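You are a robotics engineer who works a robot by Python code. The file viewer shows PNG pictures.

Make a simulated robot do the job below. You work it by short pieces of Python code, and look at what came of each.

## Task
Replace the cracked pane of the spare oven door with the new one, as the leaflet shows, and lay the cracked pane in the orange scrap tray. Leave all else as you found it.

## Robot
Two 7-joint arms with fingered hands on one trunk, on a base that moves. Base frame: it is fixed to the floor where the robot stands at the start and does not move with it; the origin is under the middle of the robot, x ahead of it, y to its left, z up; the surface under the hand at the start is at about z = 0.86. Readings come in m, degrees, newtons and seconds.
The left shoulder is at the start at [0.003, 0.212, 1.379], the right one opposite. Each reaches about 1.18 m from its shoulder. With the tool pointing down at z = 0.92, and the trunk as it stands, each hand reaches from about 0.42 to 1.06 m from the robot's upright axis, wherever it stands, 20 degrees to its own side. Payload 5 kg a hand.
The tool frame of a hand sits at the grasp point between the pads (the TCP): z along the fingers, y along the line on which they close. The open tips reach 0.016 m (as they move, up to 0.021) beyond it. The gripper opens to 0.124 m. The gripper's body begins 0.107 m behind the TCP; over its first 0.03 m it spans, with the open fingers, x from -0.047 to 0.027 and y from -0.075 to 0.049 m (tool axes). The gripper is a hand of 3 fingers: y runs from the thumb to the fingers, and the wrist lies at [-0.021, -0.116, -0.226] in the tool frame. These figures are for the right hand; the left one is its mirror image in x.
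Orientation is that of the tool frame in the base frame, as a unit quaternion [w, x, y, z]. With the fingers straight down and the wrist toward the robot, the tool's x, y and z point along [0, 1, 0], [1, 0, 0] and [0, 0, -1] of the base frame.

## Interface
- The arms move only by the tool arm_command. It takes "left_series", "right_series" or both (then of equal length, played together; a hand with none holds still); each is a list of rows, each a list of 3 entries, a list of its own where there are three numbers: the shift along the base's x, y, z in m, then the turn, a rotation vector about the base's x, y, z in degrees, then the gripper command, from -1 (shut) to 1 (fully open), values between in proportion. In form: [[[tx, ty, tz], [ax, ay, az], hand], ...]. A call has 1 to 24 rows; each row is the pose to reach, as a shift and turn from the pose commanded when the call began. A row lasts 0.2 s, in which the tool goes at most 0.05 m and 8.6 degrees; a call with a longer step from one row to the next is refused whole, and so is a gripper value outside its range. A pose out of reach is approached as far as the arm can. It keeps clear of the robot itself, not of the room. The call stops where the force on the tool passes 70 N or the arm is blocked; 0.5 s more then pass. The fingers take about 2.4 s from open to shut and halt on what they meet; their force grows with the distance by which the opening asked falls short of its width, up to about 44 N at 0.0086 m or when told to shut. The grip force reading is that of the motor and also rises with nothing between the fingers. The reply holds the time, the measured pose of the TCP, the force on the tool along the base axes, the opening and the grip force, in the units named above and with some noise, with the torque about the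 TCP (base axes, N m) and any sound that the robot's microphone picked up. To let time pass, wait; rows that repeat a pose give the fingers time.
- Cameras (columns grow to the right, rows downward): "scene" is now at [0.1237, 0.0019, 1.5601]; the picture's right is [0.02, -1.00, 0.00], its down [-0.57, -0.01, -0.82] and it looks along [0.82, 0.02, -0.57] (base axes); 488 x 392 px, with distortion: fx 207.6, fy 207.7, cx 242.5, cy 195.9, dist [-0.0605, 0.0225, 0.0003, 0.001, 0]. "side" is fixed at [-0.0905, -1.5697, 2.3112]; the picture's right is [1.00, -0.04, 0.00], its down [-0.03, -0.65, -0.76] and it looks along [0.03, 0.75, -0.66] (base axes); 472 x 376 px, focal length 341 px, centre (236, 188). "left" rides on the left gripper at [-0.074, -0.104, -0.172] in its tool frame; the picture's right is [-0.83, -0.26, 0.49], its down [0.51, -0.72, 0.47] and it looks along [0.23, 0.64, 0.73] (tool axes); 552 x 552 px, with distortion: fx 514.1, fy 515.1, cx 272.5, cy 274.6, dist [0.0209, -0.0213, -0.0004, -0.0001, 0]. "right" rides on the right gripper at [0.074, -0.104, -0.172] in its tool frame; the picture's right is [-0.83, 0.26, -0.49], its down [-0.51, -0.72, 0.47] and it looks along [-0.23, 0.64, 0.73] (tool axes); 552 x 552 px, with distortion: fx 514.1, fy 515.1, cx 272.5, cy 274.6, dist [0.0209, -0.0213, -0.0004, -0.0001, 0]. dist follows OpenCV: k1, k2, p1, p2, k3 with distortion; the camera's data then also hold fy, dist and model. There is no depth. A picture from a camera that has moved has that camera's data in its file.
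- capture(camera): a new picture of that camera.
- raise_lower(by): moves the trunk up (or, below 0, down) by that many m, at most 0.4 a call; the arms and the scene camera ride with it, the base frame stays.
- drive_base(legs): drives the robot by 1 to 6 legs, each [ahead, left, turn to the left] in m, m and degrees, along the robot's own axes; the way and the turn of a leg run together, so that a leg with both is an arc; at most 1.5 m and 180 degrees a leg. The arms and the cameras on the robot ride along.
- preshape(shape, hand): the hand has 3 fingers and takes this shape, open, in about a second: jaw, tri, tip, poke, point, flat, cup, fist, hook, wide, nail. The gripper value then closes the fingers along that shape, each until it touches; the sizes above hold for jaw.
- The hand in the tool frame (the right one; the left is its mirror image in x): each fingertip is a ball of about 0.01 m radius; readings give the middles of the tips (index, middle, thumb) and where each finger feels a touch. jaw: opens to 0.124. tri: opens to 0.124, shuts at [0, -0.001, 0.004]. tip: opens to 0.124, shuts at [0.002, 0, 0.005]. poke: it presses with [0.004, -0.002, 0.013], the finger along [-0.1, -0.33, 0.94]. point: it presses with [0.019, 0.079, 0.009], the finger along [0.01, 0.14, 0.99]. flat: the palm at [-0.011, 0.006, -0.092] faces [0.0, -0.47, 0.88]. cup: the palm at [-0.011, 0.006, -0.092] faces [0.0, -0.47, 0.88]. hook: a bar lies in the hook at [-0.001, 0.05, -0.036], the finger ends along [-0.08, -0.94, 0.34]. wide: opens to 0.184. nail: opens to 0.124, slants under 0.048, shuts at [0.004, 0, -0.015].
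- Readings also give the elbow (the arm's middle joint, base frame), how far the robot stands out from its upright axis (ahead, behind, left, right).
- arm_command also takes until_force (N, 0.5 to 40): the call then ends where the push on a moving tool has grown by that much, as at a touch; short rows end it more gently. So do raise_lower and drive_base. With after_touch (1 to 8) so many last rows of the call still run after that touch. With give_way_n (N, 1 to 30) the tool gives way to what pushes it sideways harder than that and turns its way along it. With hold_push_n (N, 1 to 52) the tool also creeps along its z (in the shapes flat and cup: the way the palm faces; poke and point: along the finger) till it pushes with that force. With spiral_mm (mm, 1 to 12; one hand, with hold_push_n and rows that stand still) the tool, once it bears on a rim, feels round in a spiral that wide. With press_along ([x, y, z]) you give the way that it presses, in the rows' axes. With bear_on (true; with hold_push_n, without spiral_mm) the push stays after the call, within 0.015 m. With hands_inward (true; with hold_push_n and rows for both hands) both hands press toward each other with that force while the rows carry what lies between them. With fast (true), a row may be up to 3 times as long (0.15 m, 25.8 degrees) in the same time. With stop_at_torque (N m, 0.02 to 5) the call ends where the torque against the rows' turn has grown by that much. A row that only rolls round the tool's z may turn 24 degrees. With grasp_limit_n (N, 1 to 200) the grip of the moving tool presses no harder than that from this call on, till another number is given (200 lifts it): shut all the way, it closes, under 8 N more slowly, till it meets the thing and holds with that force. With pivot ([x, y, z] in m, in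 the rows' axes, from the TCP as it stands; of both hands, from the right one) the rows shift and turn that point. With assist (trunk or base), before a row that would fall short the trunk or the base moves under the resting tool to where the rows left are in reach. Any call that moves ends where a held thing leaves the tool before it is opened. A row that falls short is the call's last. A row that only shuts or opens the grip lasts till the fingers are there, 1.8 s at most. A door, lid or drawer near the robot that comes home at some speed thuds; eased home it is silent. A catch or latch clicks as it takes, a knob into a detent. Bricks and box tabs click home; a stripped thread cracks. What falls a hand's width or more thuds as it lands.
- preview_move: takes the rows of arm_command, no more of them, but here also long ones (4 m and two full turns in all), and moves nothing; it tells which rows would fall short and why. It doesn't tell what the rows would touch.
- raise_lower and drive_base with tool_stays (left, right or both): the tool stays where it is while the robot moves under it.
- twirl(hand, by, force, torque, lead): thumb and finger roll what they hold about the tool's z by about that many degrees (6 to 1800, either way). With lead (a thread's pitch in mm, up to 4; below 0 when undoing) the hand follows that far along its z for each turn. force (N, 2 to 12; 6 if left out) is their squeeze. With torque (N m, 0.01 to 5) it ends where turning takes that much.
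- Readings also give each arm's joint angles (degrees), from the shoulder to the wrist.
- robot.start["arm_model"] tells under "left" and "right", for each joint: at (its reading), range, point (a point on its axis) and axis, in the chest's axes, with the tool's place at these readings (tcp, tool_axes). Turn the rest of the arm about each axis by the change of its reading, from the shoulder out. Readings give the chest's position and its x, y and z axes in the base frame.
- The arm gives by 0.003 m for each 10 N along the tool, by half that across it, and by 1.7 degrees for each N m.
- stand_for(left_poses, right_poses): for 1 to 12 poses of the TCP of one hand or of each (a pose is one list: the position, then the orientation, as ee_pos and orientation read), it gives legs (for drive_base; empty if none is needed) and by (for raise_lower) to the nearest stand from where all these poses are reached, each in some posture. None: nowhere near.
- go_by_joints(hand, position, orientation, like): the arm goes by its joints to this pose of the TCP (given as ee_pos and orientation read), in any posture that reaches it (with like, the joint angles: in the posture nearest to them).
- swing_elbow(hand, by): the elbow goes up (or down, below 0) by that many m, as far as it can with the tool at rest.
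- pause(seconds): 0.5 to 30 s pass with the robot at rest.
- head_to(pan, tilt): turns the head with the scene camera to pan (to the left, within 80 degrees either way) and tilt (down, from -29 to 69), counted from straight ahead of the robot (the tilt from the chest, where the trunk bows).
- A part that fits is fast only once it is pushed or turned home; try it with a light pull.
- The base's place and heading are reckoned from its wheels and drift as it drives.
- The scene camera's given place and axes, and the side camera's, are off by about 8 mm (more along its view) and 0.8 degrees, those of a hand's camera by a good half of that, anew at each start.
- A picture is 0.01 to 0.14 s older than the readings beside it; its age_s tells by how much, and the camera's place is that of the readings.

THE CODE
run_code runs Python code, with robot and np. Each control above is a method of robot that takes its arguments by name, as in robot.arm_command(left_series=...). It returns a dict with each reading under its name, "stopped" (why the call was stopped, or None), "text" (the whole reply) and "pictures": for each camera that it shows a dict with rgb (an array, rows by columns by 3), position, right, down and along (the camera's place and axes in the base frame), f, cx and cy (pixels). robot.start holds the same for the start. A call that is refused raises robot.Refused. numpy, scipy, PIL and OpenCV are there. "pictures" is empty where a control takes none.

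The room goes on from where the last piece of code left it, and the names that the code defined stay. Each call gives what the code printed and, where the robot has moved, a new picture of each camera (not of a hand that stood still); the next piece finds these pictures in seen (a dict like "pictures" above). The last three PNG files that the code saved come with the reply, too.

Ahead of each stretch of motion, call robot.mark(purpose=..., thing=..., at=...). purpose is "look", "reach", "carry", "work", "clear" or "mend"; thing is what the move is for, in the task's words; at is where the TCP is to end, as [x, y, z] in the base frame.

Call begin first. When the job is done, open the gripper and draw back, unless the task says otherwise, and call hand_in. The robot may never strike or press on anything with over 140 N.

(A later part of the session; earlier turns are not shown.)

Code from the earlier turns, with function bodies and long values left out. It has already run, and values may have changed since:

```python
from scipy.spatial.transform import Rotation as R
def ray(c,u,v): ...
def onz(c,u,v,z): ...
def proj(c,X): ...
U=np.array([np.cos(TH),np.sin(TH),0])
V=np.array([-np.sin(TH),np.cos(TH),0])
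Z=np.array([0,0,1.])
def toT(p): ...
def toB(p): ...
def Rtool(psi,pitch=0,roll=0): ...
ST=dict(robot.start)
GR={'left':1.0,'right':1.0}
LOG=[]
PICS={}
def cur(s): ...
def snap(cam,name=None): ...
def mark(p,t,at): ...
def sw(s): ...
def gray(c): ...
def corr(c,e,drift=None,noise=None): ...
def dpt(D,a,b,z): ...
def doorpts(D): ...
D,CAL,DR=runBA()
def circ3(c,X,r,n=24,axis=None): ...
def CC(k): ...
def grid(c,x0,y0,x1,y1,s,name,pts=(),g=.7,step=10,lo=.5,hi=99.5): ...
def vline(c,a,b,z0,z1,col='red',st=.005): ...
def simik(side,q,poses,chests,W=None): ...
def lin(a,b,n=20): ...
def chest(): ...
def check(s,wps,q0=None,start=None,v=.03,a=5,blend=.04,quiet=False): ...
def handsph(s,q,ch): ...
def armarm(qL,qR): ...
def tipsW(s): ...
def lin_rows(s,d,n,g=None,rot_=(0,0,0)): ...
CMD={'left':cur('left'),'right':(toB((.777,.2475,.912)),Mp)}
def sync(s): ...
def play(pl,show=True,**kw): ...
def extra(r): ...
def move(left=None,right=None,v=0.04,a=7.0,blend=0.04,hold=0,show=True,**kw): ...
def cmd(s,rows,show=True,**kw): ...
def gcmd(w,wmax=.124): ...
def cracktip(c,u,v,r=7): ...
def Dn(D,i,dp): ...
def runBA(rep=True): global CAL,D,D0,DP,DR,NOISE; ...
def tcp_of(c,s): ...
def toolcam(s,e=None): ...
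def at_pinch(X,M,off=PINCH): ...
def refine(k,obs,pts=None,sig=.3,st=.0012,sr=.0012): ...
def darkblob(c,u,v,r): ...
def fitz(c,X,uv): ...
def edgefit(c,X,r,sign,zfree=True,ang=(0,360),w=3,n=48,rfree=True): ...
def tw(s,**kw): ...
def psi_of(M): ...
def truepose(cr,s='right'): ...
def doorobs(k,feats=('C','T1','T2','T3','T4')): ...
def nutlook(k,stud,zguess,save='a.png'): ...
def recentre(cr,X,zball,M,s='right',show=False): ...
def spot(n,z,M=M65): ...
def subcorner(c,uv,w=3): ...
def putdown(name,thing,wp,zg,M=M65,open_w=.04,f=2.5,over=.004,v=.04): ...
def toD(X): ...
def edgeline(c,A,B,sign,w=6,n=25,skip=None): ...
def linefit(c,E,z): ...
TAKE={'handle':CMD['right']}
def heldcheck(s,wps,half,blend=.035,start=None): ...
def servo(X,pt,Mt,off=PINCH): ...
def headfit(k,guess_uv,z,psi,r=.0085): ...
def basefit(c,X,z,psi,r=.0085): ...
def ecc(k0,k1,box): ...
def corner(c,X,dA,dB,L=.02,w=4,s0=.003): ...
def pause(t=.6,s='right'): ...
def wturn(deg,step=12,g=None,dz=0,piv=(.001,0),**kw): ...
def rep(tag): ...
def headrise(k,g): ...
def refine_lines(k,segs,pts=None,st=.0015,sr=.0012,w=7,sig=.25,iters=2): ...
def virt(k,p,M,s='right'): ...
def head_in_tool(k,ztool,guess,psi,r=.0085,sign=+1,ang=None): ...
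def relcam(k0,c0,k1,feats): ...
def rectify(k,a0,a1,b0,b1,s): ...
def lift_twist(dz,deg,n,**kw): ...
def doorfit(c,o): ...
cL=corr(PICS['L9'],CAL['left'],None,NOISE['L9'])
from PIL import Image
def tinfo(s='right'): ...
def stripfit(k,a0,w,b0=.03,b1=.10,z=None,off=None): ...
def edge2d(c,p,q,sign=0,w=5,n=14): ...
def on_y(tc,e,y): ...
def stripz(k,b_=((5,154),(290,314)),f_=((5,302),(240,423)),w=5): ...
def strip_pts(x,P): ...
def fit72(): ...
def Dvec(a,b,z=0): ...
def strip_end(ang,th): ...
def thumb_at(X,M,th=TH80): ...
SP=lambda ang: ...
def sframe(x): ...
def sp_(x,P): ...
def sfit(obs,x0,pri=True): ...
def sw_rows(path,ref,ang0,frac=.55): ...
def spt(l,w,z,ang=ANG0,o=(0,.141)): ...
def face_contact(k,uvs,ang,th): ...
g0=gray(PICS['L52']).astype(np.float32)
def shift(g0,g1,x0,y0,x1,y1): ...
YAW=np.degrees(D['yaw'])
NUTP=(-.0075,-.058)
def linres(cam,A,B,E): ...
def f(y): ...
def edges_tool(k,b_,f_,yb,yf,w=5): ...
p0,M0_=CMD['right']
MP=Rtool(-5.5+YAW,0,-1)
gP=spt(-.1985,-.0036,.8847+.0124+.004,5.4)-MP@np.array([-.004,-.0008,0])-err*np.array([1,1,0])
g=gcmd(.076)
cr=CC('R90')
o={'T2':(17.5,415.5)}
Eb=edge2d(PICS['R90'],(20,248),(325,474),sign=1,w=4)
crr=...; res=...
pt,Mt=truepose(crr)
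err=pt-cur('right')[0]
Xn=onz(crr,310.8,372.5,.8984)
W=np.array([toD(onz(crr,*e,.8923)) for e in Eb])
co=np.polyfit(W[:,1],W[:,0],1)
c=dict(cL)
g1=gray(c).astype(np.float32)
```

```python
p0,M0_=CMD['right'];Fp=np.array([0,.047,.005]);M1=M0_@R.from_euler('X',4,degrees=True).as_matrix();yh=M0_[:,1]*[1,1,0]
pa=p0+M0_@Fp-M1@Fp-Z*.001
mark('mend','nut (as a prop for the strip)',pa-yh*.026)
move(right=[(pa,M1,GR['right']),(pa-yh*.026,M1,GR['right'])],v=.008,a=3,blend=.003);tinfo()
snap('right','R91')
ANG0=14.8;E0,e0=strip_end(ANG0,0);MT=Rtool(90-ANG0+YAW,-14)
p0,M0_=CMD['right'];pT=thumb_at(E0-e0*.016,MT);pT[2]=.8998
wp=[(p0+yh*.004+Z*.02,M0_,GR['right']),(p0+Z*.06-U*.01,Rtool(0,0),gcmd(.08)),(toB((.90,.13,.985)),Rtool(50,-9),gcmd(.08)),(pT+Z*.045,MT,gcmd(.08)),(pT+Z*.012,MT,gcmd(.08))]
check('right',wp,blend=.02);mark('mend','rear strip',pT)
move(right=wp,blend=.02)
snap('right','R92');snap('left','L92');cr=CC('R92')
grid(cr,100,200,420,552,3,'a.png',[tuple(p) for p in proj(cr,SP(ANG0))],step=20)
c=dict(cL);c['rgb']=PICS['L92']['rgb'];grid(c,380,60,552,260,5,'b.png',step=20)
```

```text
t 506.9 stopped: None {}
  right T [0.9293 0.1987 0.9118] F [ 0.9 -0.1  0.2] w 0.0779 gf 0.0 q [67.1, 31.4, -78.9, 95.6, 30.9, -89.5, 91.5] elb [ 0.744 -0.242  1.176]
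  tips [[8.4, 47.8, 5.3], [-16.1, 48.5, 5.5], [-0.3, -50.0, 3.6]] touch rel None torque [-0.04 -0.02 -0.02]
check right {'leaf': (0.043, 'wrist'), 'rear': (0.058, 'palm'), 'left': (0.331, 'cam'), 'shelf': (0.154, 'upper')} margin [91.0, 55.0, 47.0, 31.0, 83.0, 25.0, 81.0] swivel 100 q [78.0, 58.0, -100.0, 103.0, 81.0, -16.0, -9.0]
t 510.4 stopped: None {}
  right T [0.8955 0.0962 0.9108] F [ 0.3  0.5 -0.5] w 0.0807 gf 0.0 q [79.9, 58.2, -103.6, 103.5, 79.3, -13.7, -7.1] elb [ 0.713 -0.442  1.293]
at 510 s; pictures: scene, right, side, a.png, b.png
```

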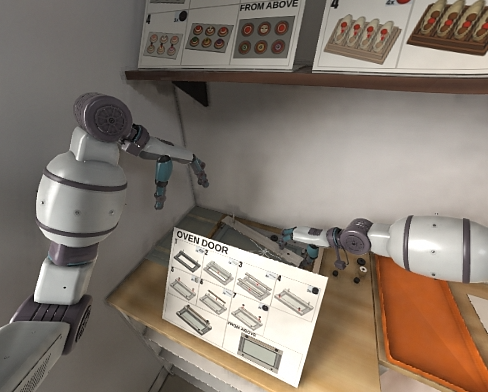

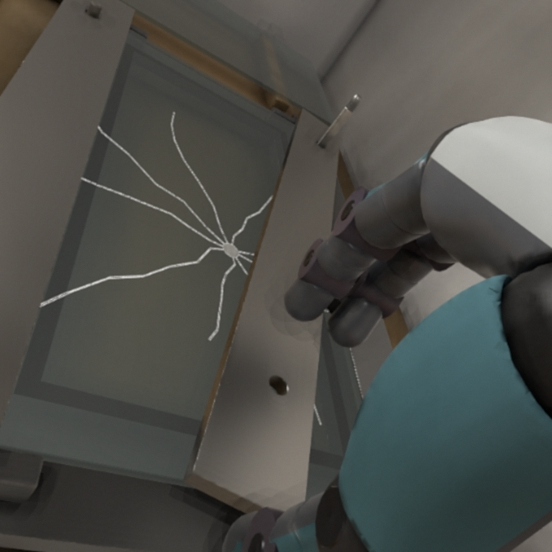

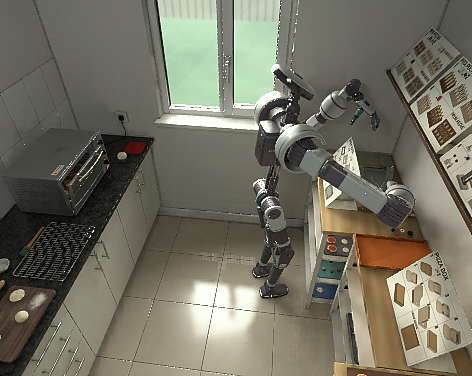

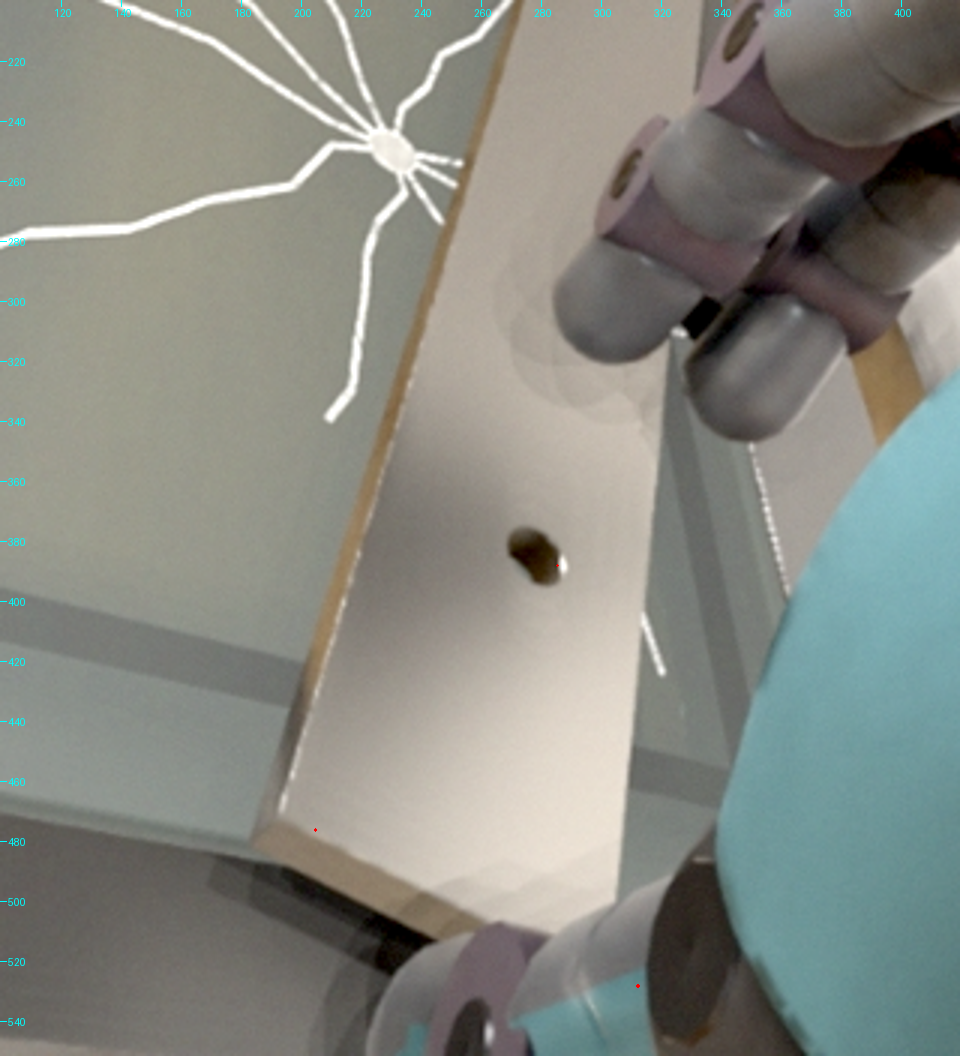

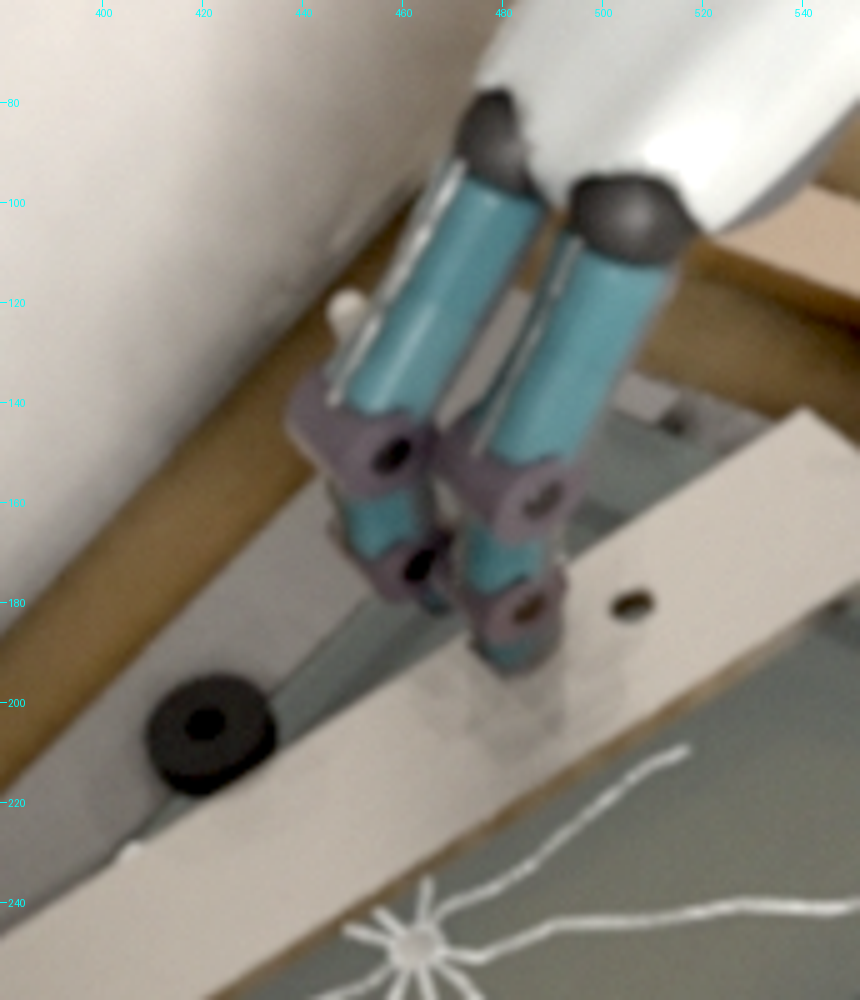

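```python
drift=np.array([462.7,248.8])-proj(c,doorpts(D)['C'])[0];print(drift)
NUTP=toD(onz(c,*(np.array([420.3,204])-drift),.8984));h=toD(onz(c,*(np.array([506,180.3])-drift),.8923));ANG0=np.degrees(np.arctan2(-h[0],.141-h[1]));print(NUTP,h,ANG0)
E0,e0=strip_end(ANG0,0);n0=np.cross(e0,Z)
mid=onz(cr,193,470.5,.8923)+n0*.0226;tb=tipsW('right')[2];d=mid-e0*.016-tb;d[2]=0;print(toD(mid),toD(tb),toT(d))
r=cmd('right',[[d*min(1,(i+1)/2)-Z*z,[0,0,0],GR['right']] for i,z in enumerate((.003,.006,.009,.0115))],until_force=2,show=False)
print(r['stopped'],[toD(t).round(4) for t in tipsW('right')])
r=cmd('right',lin_rows('right',e0*.016,7),until_force=5);tinfo()
print([toD(t).round(4) for t in tipsW('right')])
snap('right','R93');grid(CC('R93'),160,440,330,552,7,'a.png',step=20)
```

```text
[1.2592 1.8645]
[-0.02   -0.0556  0.8984] [-0.0763 -0.129   0.8923] 15.76832474623576
[-0.0935 -0.1822  0.8923] [-0.0923 -0.1966  0.8928] [-0.0056 -0.0008  0.    ]
None [array([-0.0794, -0.1037,  0.904 ]), array([-0.0558, -0.1088,  0.9047]), array([-0.0965, -0.1984,  0.8786])]
t 513.2 stopped: stopped in row 6 (right hand): the force on the tool changed by as much as was asked; the commanded pose now lies on the row's line, as far along as the tool got {}
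  right T [0.8922 0.1028 0.8989] F [-0.4 -3.  -0.3] w 0.0792 gf 0.2 q [78.4, 57.1, -102.7, 102.8, 75.8, -14.4, -4.1] elb [ 0.715 -0.431  1.282]
  extra {'right_touch': [None, None, [0.0042, -0.0567, 0.0148]]}
  tips [[8.0, 48.7, 5.0], [-16.1, 50.0, 4.8], [-0.1, -51.2, 2.5]] touch rel [None, None, [4.3, -5.5, 12.3]] torque [-0.06 -0.    0.08]
[array([-0.0789, -0.0953,  0.9059]), array([-0.0553, -0.1003,  0.9066]), array([-0.0959, -0.1916,  0.884 ])]
at 513 s; pictures: scene, right, side, a.png
```

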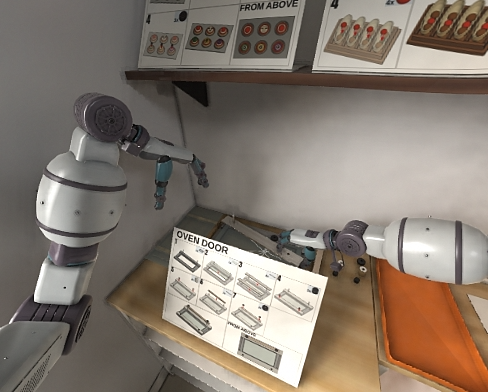

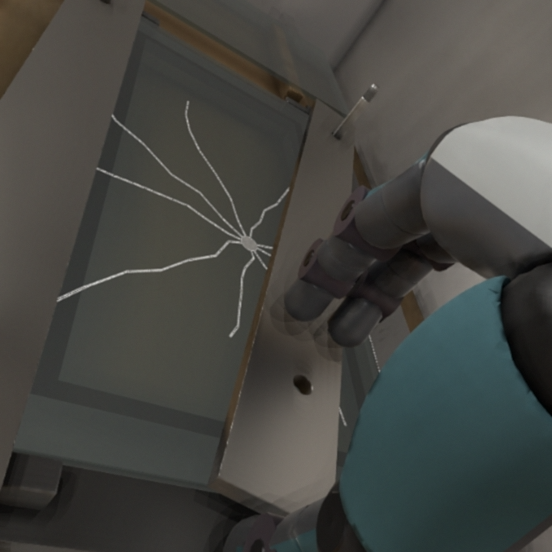

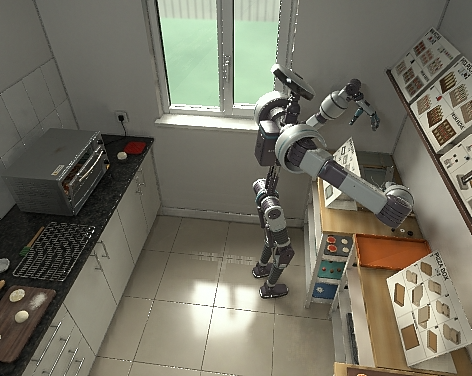

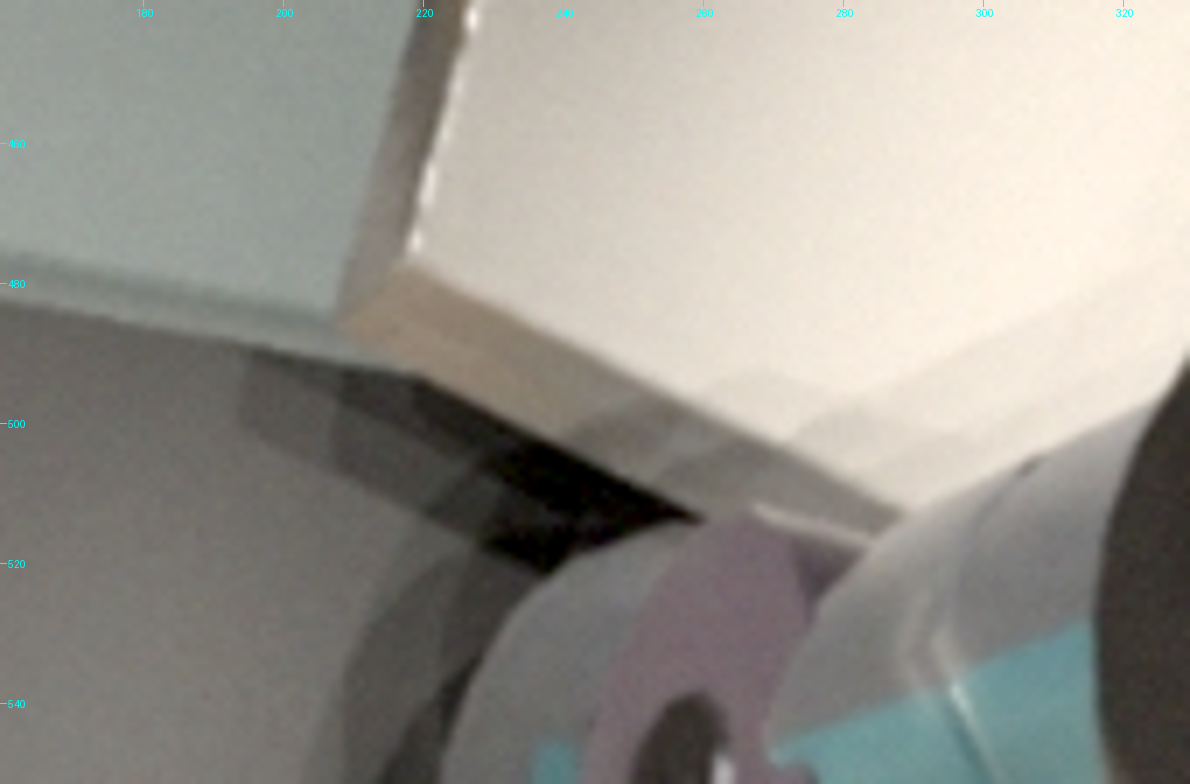

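```python
r=cmd('right',[[Z*.002,[0,0,0],GR['right']]]+[[Z*.002+e0*d,[0,0,0],GR['right']] for d in(.002,.004,.006,.008,.010,.012)],until_force=6);tinfo()
p0,M0_=CMD['right'];Kt=np.array(LOG[-1]['right_touch'][2]);tb=np.array(ST['right_fingertips'][2]);print(toD(cur('right')[0]+cur('right')[1]@Kt))
if (Kt-tb)[1]>.005 and (Kt-tb)[2]<.0035:
    path=[(ANG0,.3),(ANG0,1.1),(ANG0,2.2),(ANG0,3.3),(ANG0-.2,4.3),(ANG0-1.3,4.9),(ANG0-3,5),(ANG0-4.8,5),(ANG0-6.6,5),(7.4,4.8),(6.1,4.4),(5.8,3.9),(5.8,3.4),(5.8,3.0)]
    rows=sw_rows(path,E0,ANG0,frac=.75)
    r=cmd('right',rows,hold_push_n=6,press_along=[float(x) for x in strip_end(10.5,0)[1]]);tinfo()
snap('right','R94');snap('left','L94')
c=dict(cL);c['rgb']=PICS['L94']['rgb'];grid(c,230,60,552,400,3,'b.png',step=20)
```

```text
t 515.1 stopped: stopped in row 7 (right hand): the force on the tool changed by as much as was asked; the commanded pose now lies on the row's line, as far along as the tool got {}
  right T [0.8935 0.107  0.9026] F [-2.1 -6.2 -0.2] w 0.0794 gf 0.0 q [78.5, 56.7, -102.1, 102.9, 75.2, -15.5, -3.0] elb [ 0.715 -0.428  1.282]
  extra {'right_touch': [None, None, [-0.0005, -0.0435, 0.005]]}
  tips [[8.0, 48.7, 5.0], [-16.1, 50.0, 4.8], [-0.1, -51.2, 2.5]] touch rel [None, None, [-0.4, 7.7, 2.5]] torque [-0.08  0.05 -0.01]
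[-0.0922 -0.1798  0.8875]
t 518.4 stopped: None {}
  right T [0.9475 0.094  0.9259] F [-0.2 -5.2 -0.3] w 0.0807 gf 0.1 q [74.8, 55.7, -91.7, 93.2, 111.0, -26.2, -44.9] elb [ 0.716 -0.427  1.266]
  extra {'right_touch': [None, None, [-0.0004, -0.0422, 0.0062]]}
  tips [[8.0, 48.7, 5.0], [-16.1, 50.0, 4.8], [-0.2, -49.7, 4.2]] touch rel [None, None, [-0.2, 7.5, 2.0]] torque [-0.1  -0.02  0.  ]
at 518 s; pictures: scene, right, side, b.png
```

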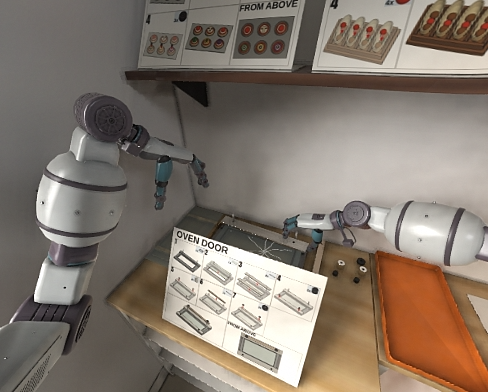

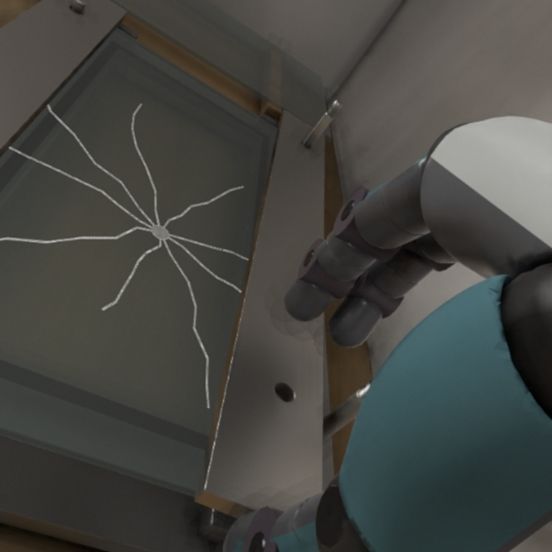

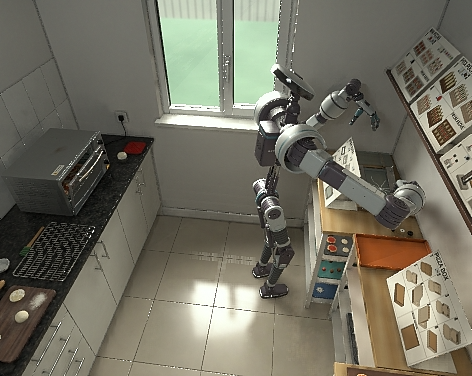

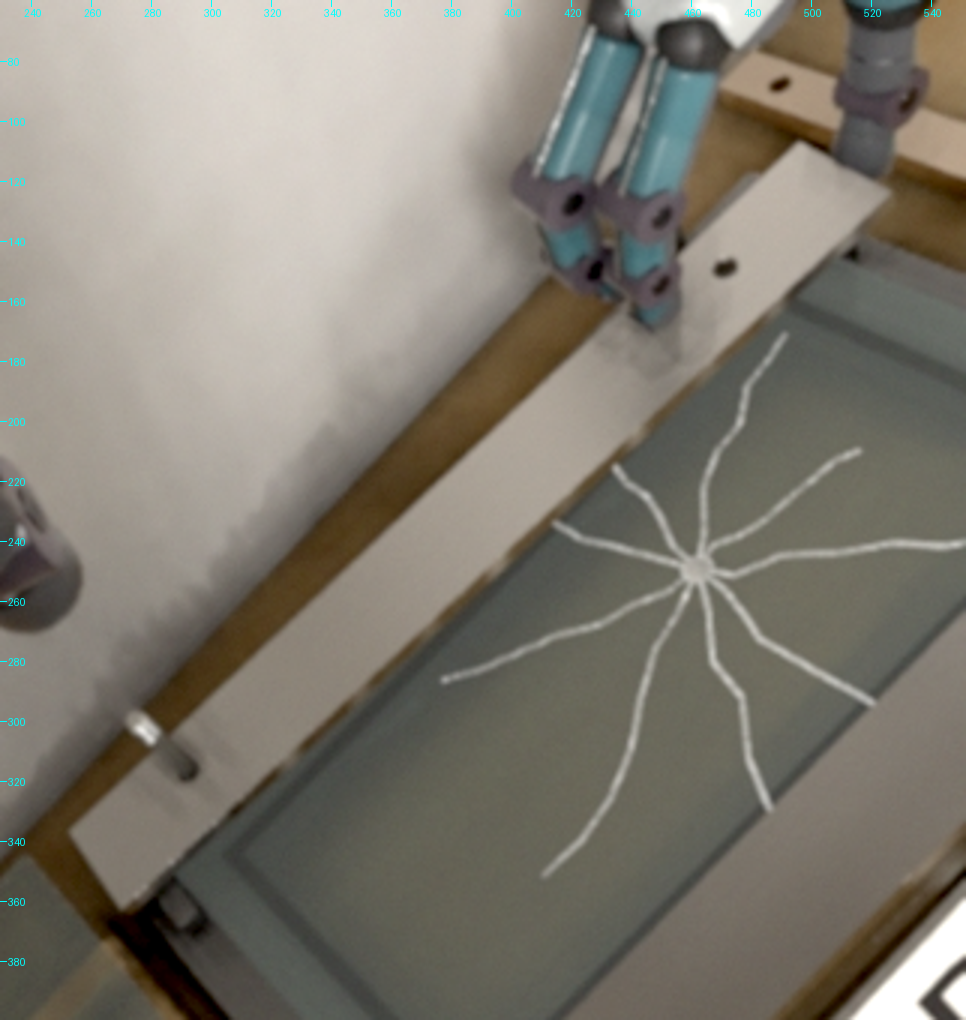

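```python
ANG1=5.8;e1_=strip_end(ANG1,0)[1]
MG=Rtool(-ANG1+YAW,-.7,-3.2)
gG=spt(-.115,-.0036,.8847+.0124+.004,ANG1)-MG@np.array([-.002,-.0008,0])
mark('reach','rear strip',gG)
cmd('right',[[-Z*.002,[0,0,0],GR['right']],[-Z*.0035,[0,0,0],GR['right']],[-Z*.0035-e1_*.004,[0,0,0],GR['right']],[-Z*.0035-e1_*.012,[0,0,0],GR['right']]],show=False)
p0,M0_=CMD['right']
wp=[(p0+Z*.065-U*.005,M0_,GR['right']),(toB((.935,.19,.99)),Rtool(35,-6),gcmd(.07)),(gG+Z*.05,MG,gcmd(.056)),(gG+Z*.020,MG,gcmd(.056))]
q,_=check('right',wp,blend=.025);print(armarm(ST['left_joint angles'],q))
move(right=wp,blend=.025);tinfo()
snap('right','R95');snap('left','L95')
c=dict(cL);c['rgb']=PICS['L95']['rgb'];grid(c,230,60,552,400,3,'b.png',step=20)
grid(PICS['R95'],0,150,400,552,3,'a.png',step=50)
```

```text
check right {'leaf': (0.064, 'fore'), 'rear': (0.031, 'palm'), 'left': (0.247, 'cam'), 'shelf': (0.111, 'upper')} margin [82.0, 44.0, 44.0, 37.0, 53.0, 28.0, 77.0] swivel 83 q [77.0, 21.0, -90.0, 83.0, 35.0, -86.0, 95.0]
(0.062, 'finger', 'fore')
t 524.4 stopped: None {}
  right T [0.9636 0.2745 0.9229] F [-0.5  0.8  0.6] w 0.0558 gf 0.1 q [74.8, 21.2, -86.7, 82.8, 32.5, -87.8, 93.4] elb [ 0.765 -0.149  1.214]
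  tips [[7.7, 36.6, 5.7], [-16.3, 37.9, 4.0], [-0.1, -39.3, 2.8]] touch rel None torque [ 0.02 -0.01  0.02]
at 524 s; pictures: scene, right, side, b.png, a.png
```

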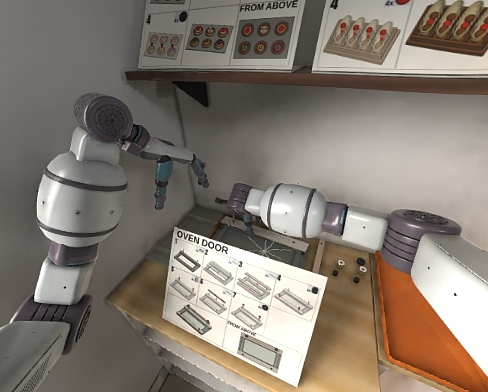

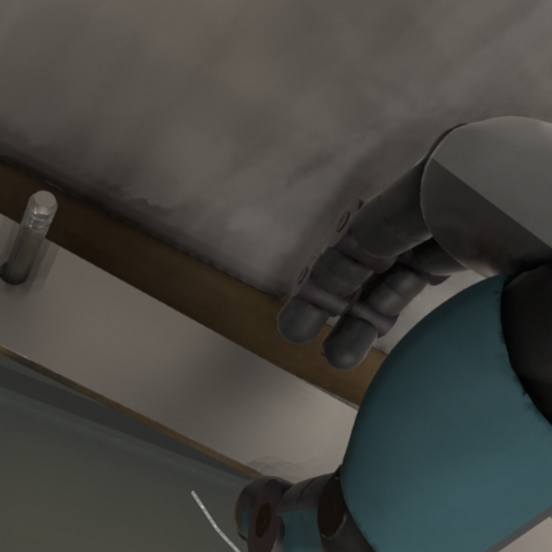

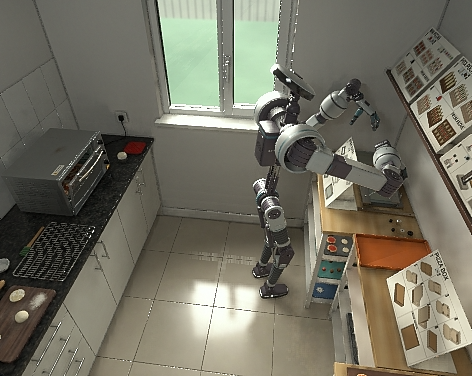

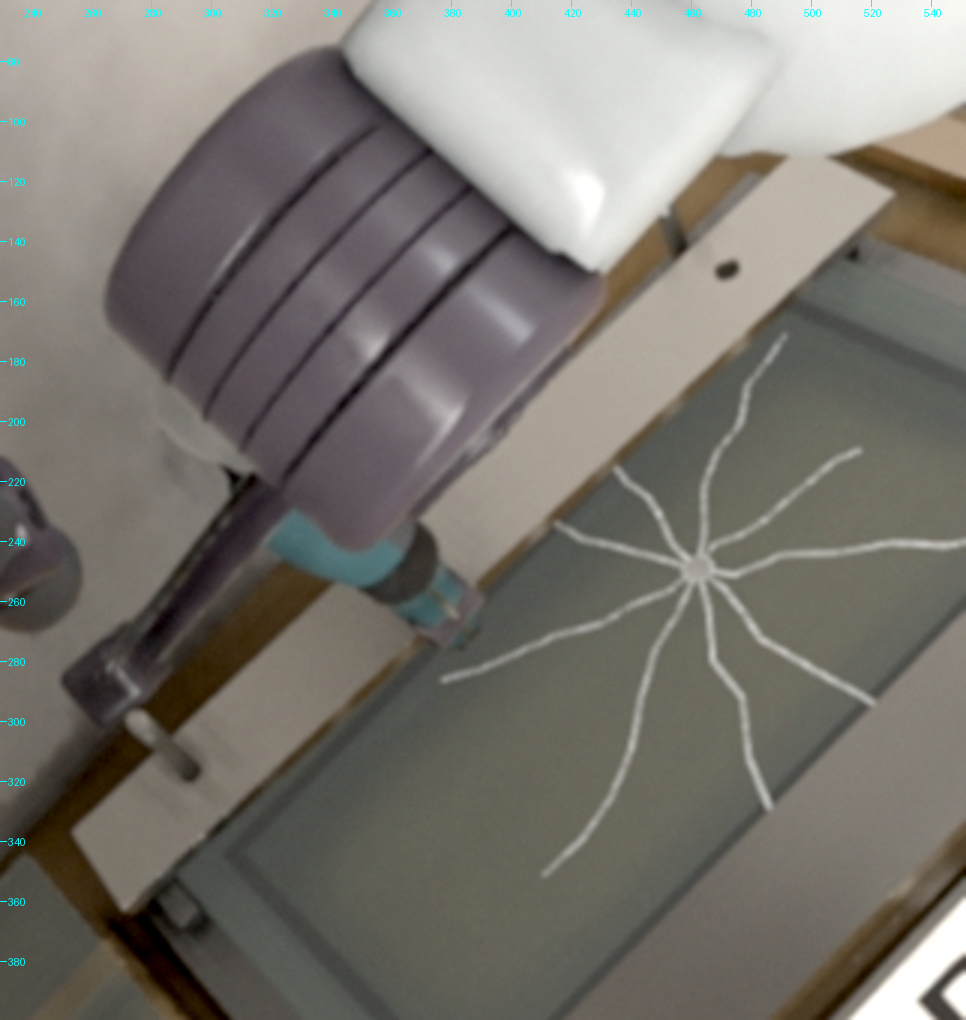

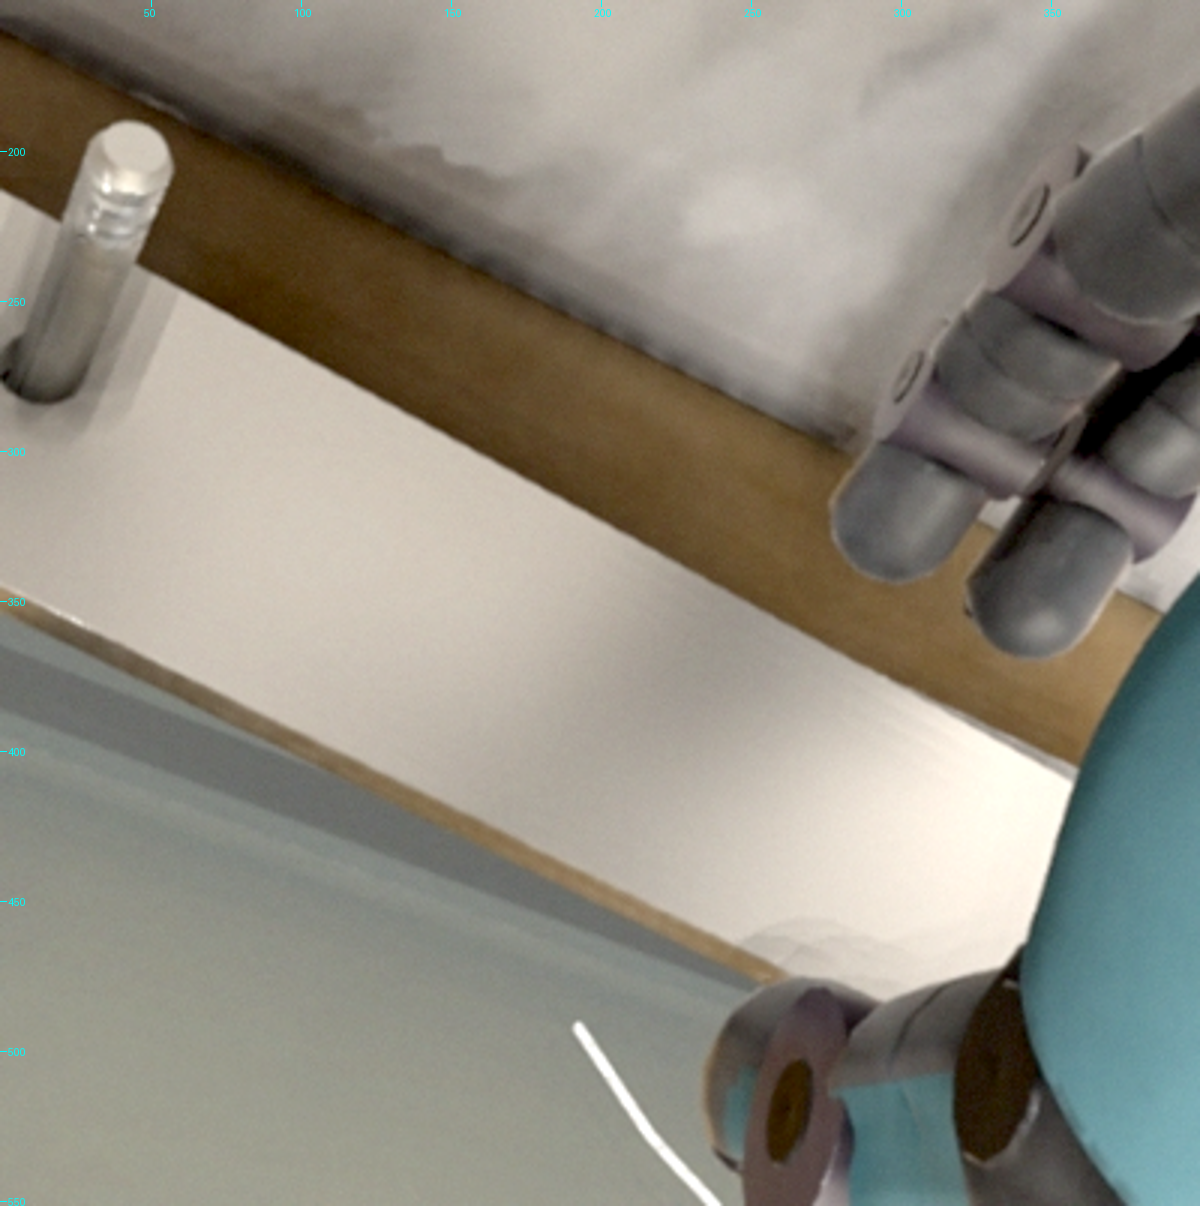

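```python
crr,xx,er=refine('R95',{'sL':(44,201),'T2':(192.5,492.5)},st=.002);pt,Mt=truepose(crr);err=pt-cur('right')[0];print(toT(err),er)
Eb=edge2d(PICS['R95'],(60,245),(270,364),sign=-1,w=4);Ef=edge2d(PICS['R95'],(40,363),(240,465),sign=1,w=3)
o_,Rm=sframe([0,.14,.8923+.055*.056,5.8,3.2,0]);nz=Dvec(*Rm[:,2]);O=dpt(D,*o_)
def onplane(cam,e,O,n): a,r_=ray(cam,*e);return a+r_*((O-a)@n)/(r_@n)
ys=[]
for E in(Eb,Ef):
    X=np.array([Mt.T@(onplane(crr,e,O,nz)-pt) for e in E]);cy=np.polyfit(X[:,0],X[:,1],1);cz=np.polyfit(X[:,0],X[:,2],1);ys.append(cy[1]);print('y',round(cy[1],4),'yaw',np.degrees(cy[0]).round(2),'z',round(cz[1],4),np.degrees(cz[0]).round(2))
dy=np.mean(ys)+.0008;print(dy)
d=MG[:,1]*dy
r=cmd('right',[[d*min(1,(i+1)/2)-Z*z,[0,0,0],GR['right']] for i,z in enumerate((.005,.010,.014,.017,.019,.021,.023,.025))],until_force=2.5);tinfo()
snap('right','R96')
```

```text
[ 0.0021 -0.0004 -0.0027] 0.8925111675418408
y 0.0215 yaw 0.29 z 0.0189 0.17
y -0.0237 yaw 0.13 z 0.0181 0.16
-0.0003091354271406013
t 526.5 stopped: stopped in row 8 (right hand): the force on the tool changed by as much as was asked; the commanded pose now lies on the row's line, as far along as the tool got {}
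  right T [0.9639 0.2764 0.9043] F [-0.2  0.2  0.5] w 0.0556 gf 0.1 q [73.4, 20.7, -86.7, 81.5, 31.3, -86.6, 93.6] elb [ 0.761 -0.148  1.203]
  tips [[7.7, 36.6, 5.7], [-16.3, 37.9, 4.0], [-0.1, -39.3, 2.8]] touch rel None torque [ 0.03  0.02 -0.05]
at 527 s; pictures: scene, right, side
```

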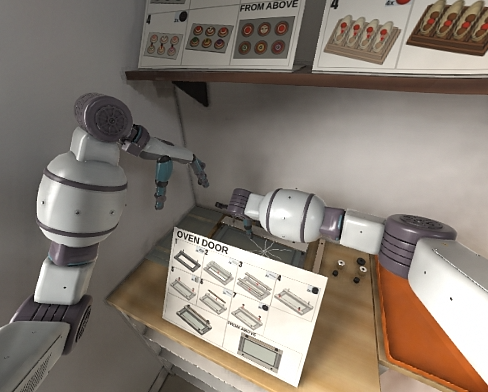

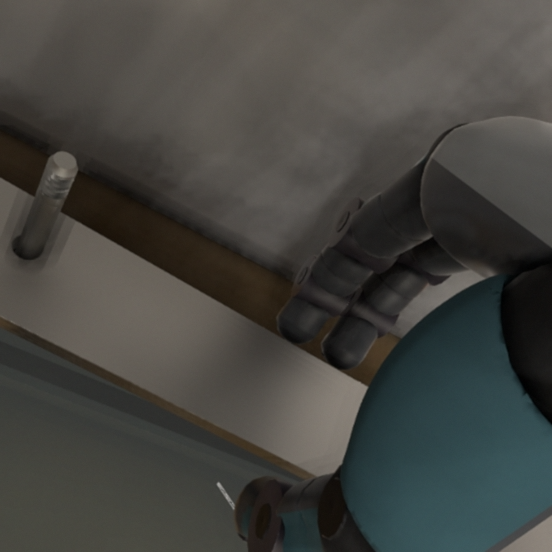

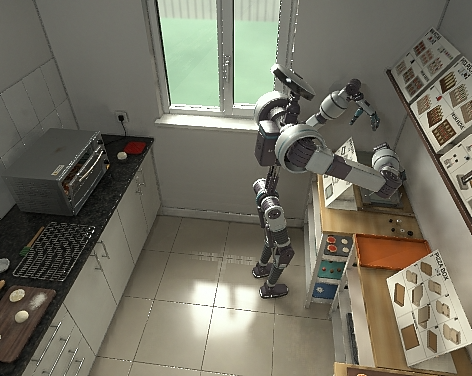

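```python
r=cmd('right',[[[0,0,0],[0,0,0],-1]],grasp_limit_n=32);tinfo()
snap('right','R97');TAKE['rear']=cur('right')
if ST['right_grip_width']>.0385:
    p0,M0_=CMD['right'];HL=M0_.T@(dpt(D,0,.14,.8918)-err-cur('right')[0]);H0=p0+M0_@HL;print('hole in tool',HL)
    ML=Rtool(-ANG1+YAW,-.7,0);wp=[]
    for f,dz in((.5,.0085),(1,.017),(1,.028)):
        Mi=R.from_rotvec(R.from_matrix(ML@M0_.T).as_rotvec()*f).as_matrix()@M0_;wp.append((H0+Z*dz-Mi@HL,Mi,-1))
    mark('carry','rear strip',toB((.76,-.15,.88)))
    move(right=wp,v=.006,a=1.2,blend=.003);tinfo()
snap('right','R98');snap('left','L98')
Image.fromarray(np.hstack([PICS['R97']['rgb'],PICS['R98']['rgb']])).save('a.png')
```

```text
t 528.7 stopped: None {}
  right T [0.9639 0.2764 0.9061] F [-0.3 -2.9  5.8] w 0.0371 gf 32.1 q [73.4, 20.8, -86.6, 81.5, 31.3, -86.8, 93.6] elb [ 0.76  -0.147  1.203]
  extra {'left_mean force': [0.22, 0.06, -0.2], 'right_mean force': [-0.1, -0.84, 0.94], 'right_touch': [[0.009, 0.0218, 0.0057], [-0.0147, 0.0214, 0.0041], [-0.0004, -0.023, 0.0047]]}
  tips [[9.2, 28.0, 5.0], [-14.3, 28.4, 4.6], [-0.3, -30.2, 3.1]] touch rel [[-0.2, -6.2, 0.7], [-0.4, -7.0, -0.5], [-0.1, 7.2, 1.6]] torque [ 0.    0.04 -0.09]
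at 529 s; pictures: scene, right, side, a.png
```

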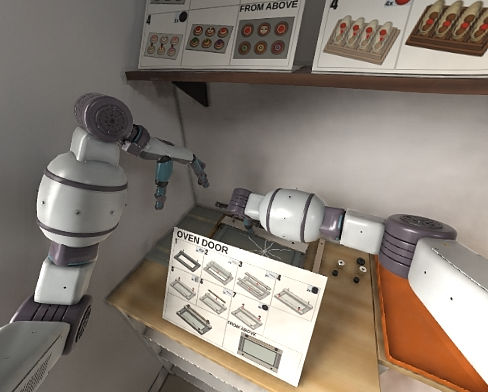

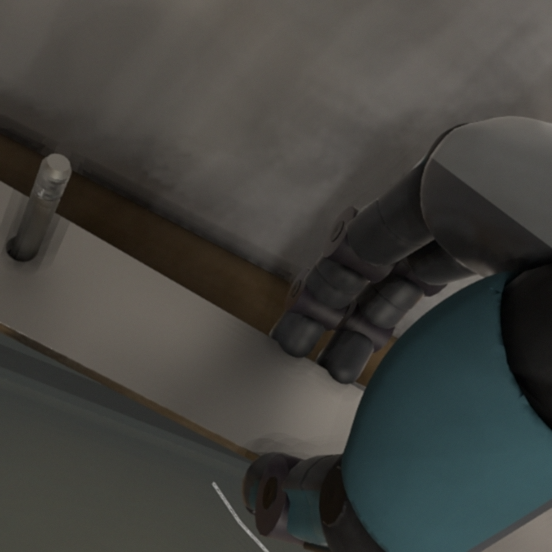

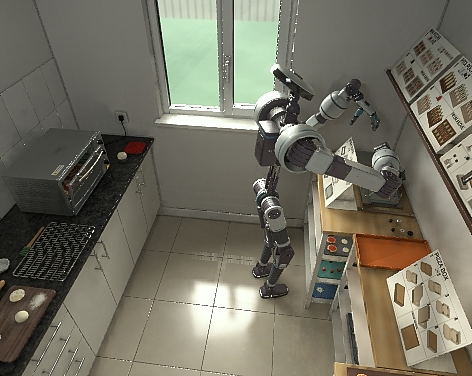

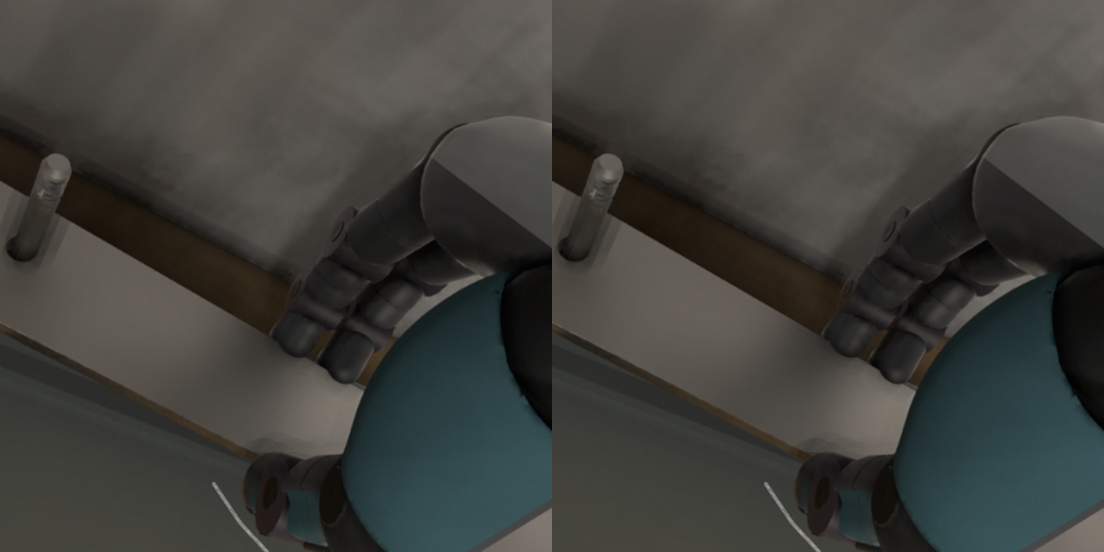

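```python
edges_tool('R97',((75,224),(262,332)),((40,343),(240,451)),.0217,-.0233,w=4)
edges_tool('R96',((80,222),(262,323)),((40,339),(240,444)),.0218,-.0234,w=4)
edges_tool('R89',((55,213),(265,335)),((40,344),(235,450)),.0215,-.0235,w=4)
for k,st_,t2 in(('R96',(62,162.5),(219,483.5)),('R97',(56,165),(214.5,484))):
    crr,xx,er=refine(k,{'sL':st_,'T2':t2},st=.002);p_,M_=truepose(crr);print(k,toD(p_).round(4),er,[toD(p_+M_@np.array(t)).round(4) for t in PICS[k]['st']['right_fingertips']])
grid(PICS['R97'],200,290,400,520,5,'a.png',step=20)
```

```text
R97 finger side [2.7, -1.19, 0.02] thumb side [5.6, -2.03, 0.1]
R96 finger side [-1.1, -0.28, 0.02] thumb side [-0.2, -1.56, 0.26]
R89 finger side [4.1, -2.48, 0.05] thumb side [9.5, -4.13, 0.19]
R96 [-0.0141  0.0296  0.9007] 1.4368758720122516 [array([0.0232, 0.0332, 0.8951]), array([0.0219, 0.0093, 0.898 ]), array([-0.0531,  0.0335,  0.8973])]
R97 [-0.014   0.0286  0.9022] 1.136358178374735 [array([0.0149, 0.0344, 0.8972]), array([0.0127, 0.011 , 0.8988]), array([-0.044 ,  0.0314,  0.8986])]
at 529 s; pictures: a.png
```

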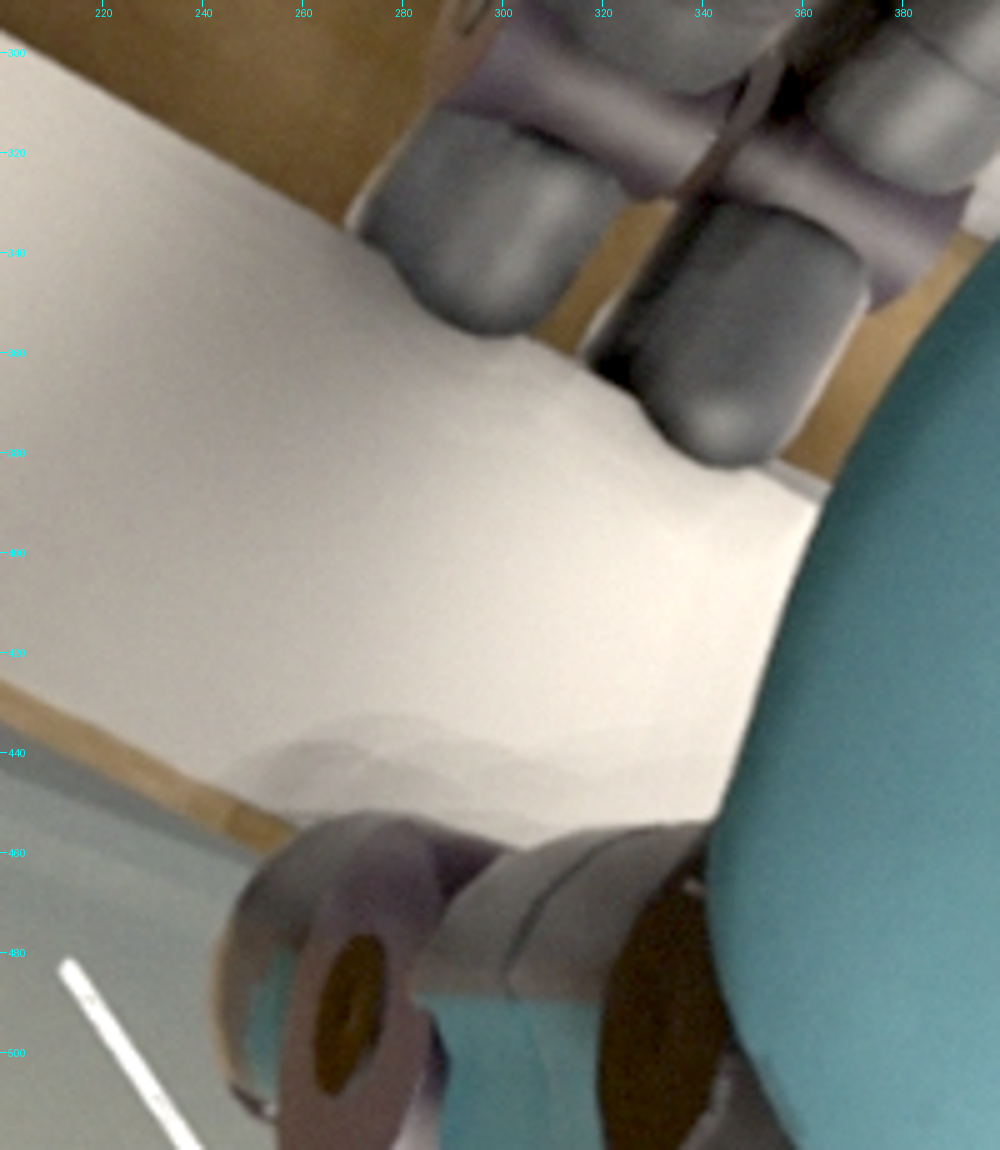

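```python
sync('right');p0,M0_=CMD['right'];crr=refine('R97',{'sL':(56,165),'T2':(214.5,484)},st=.002)[0];p_,M_=truepose(crr)
HL=M_.T@(dpt(D,0,.14,.8918)-p_);H0=p0+M0_@HL-V*.0007;print('hole in tool',HL)
ML=Rtool(-ANG1+YAW,-.7,0);wp=[]
for f,dz in((.5,.0085),(1,.017),(1,.028)):
    Mi=R.from_rotvec(R.from_matrix(ML@M0_.T).as_rotvec()*f).as_matrix()@M0_;wp.append((H0+Z*dz-Mi@HL,Mi,-1))
mark('carry','rear strip',toB((.76,-.15,.88)))
move(right=wp,v=.006,a=1.2,blend=.003);tinfo()
snap('right','R98');snap('left','L98')
Image.fromarray(np.hstack([PICS['R97']['rgb'],PICS['R98']['rgb']])).save('a.png')
edges_tool('R98',((75,224),(262,332)),((40,343),(240,451)),.0217,-.0233,w=5)
```

```text
hole in tool [0.1127 0.0016 0.0049]
t 530.3 stopped: None {}
  right T [0.966  0.2757 0.9242] F [ 0.5 -0.6 -3.4] w 0.0272 gf 31.8 q [73.5, 22.8, -84.7, 84.4, 31.5, -85.7, 94.1] elb [ 0.762 -0.165  1.206]
  extra {'right_touch': [[0.0085, 0.0163, 0.006], [-0.0149, 0.0159, 0.005], [-0.0071, -0.0282, 0.0134]]}
  tips [[8.3, 22.2, 4.3], [-14.7, 23.8, 4.3], [0.4, -25.0, 2.5]] touch rel [[0.2, -5.9, 1.7], [-0.2, -7.9, 0.7], [-7.5, -3.2, 10.9]] torque [ 0.03  0.07 -0.11]
R98 finger side [1.3, -0.49, 2.11] thumb side [11.1, -6.68, 2.77]
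at 530 s; pictures: scene, right, side, a.png
```

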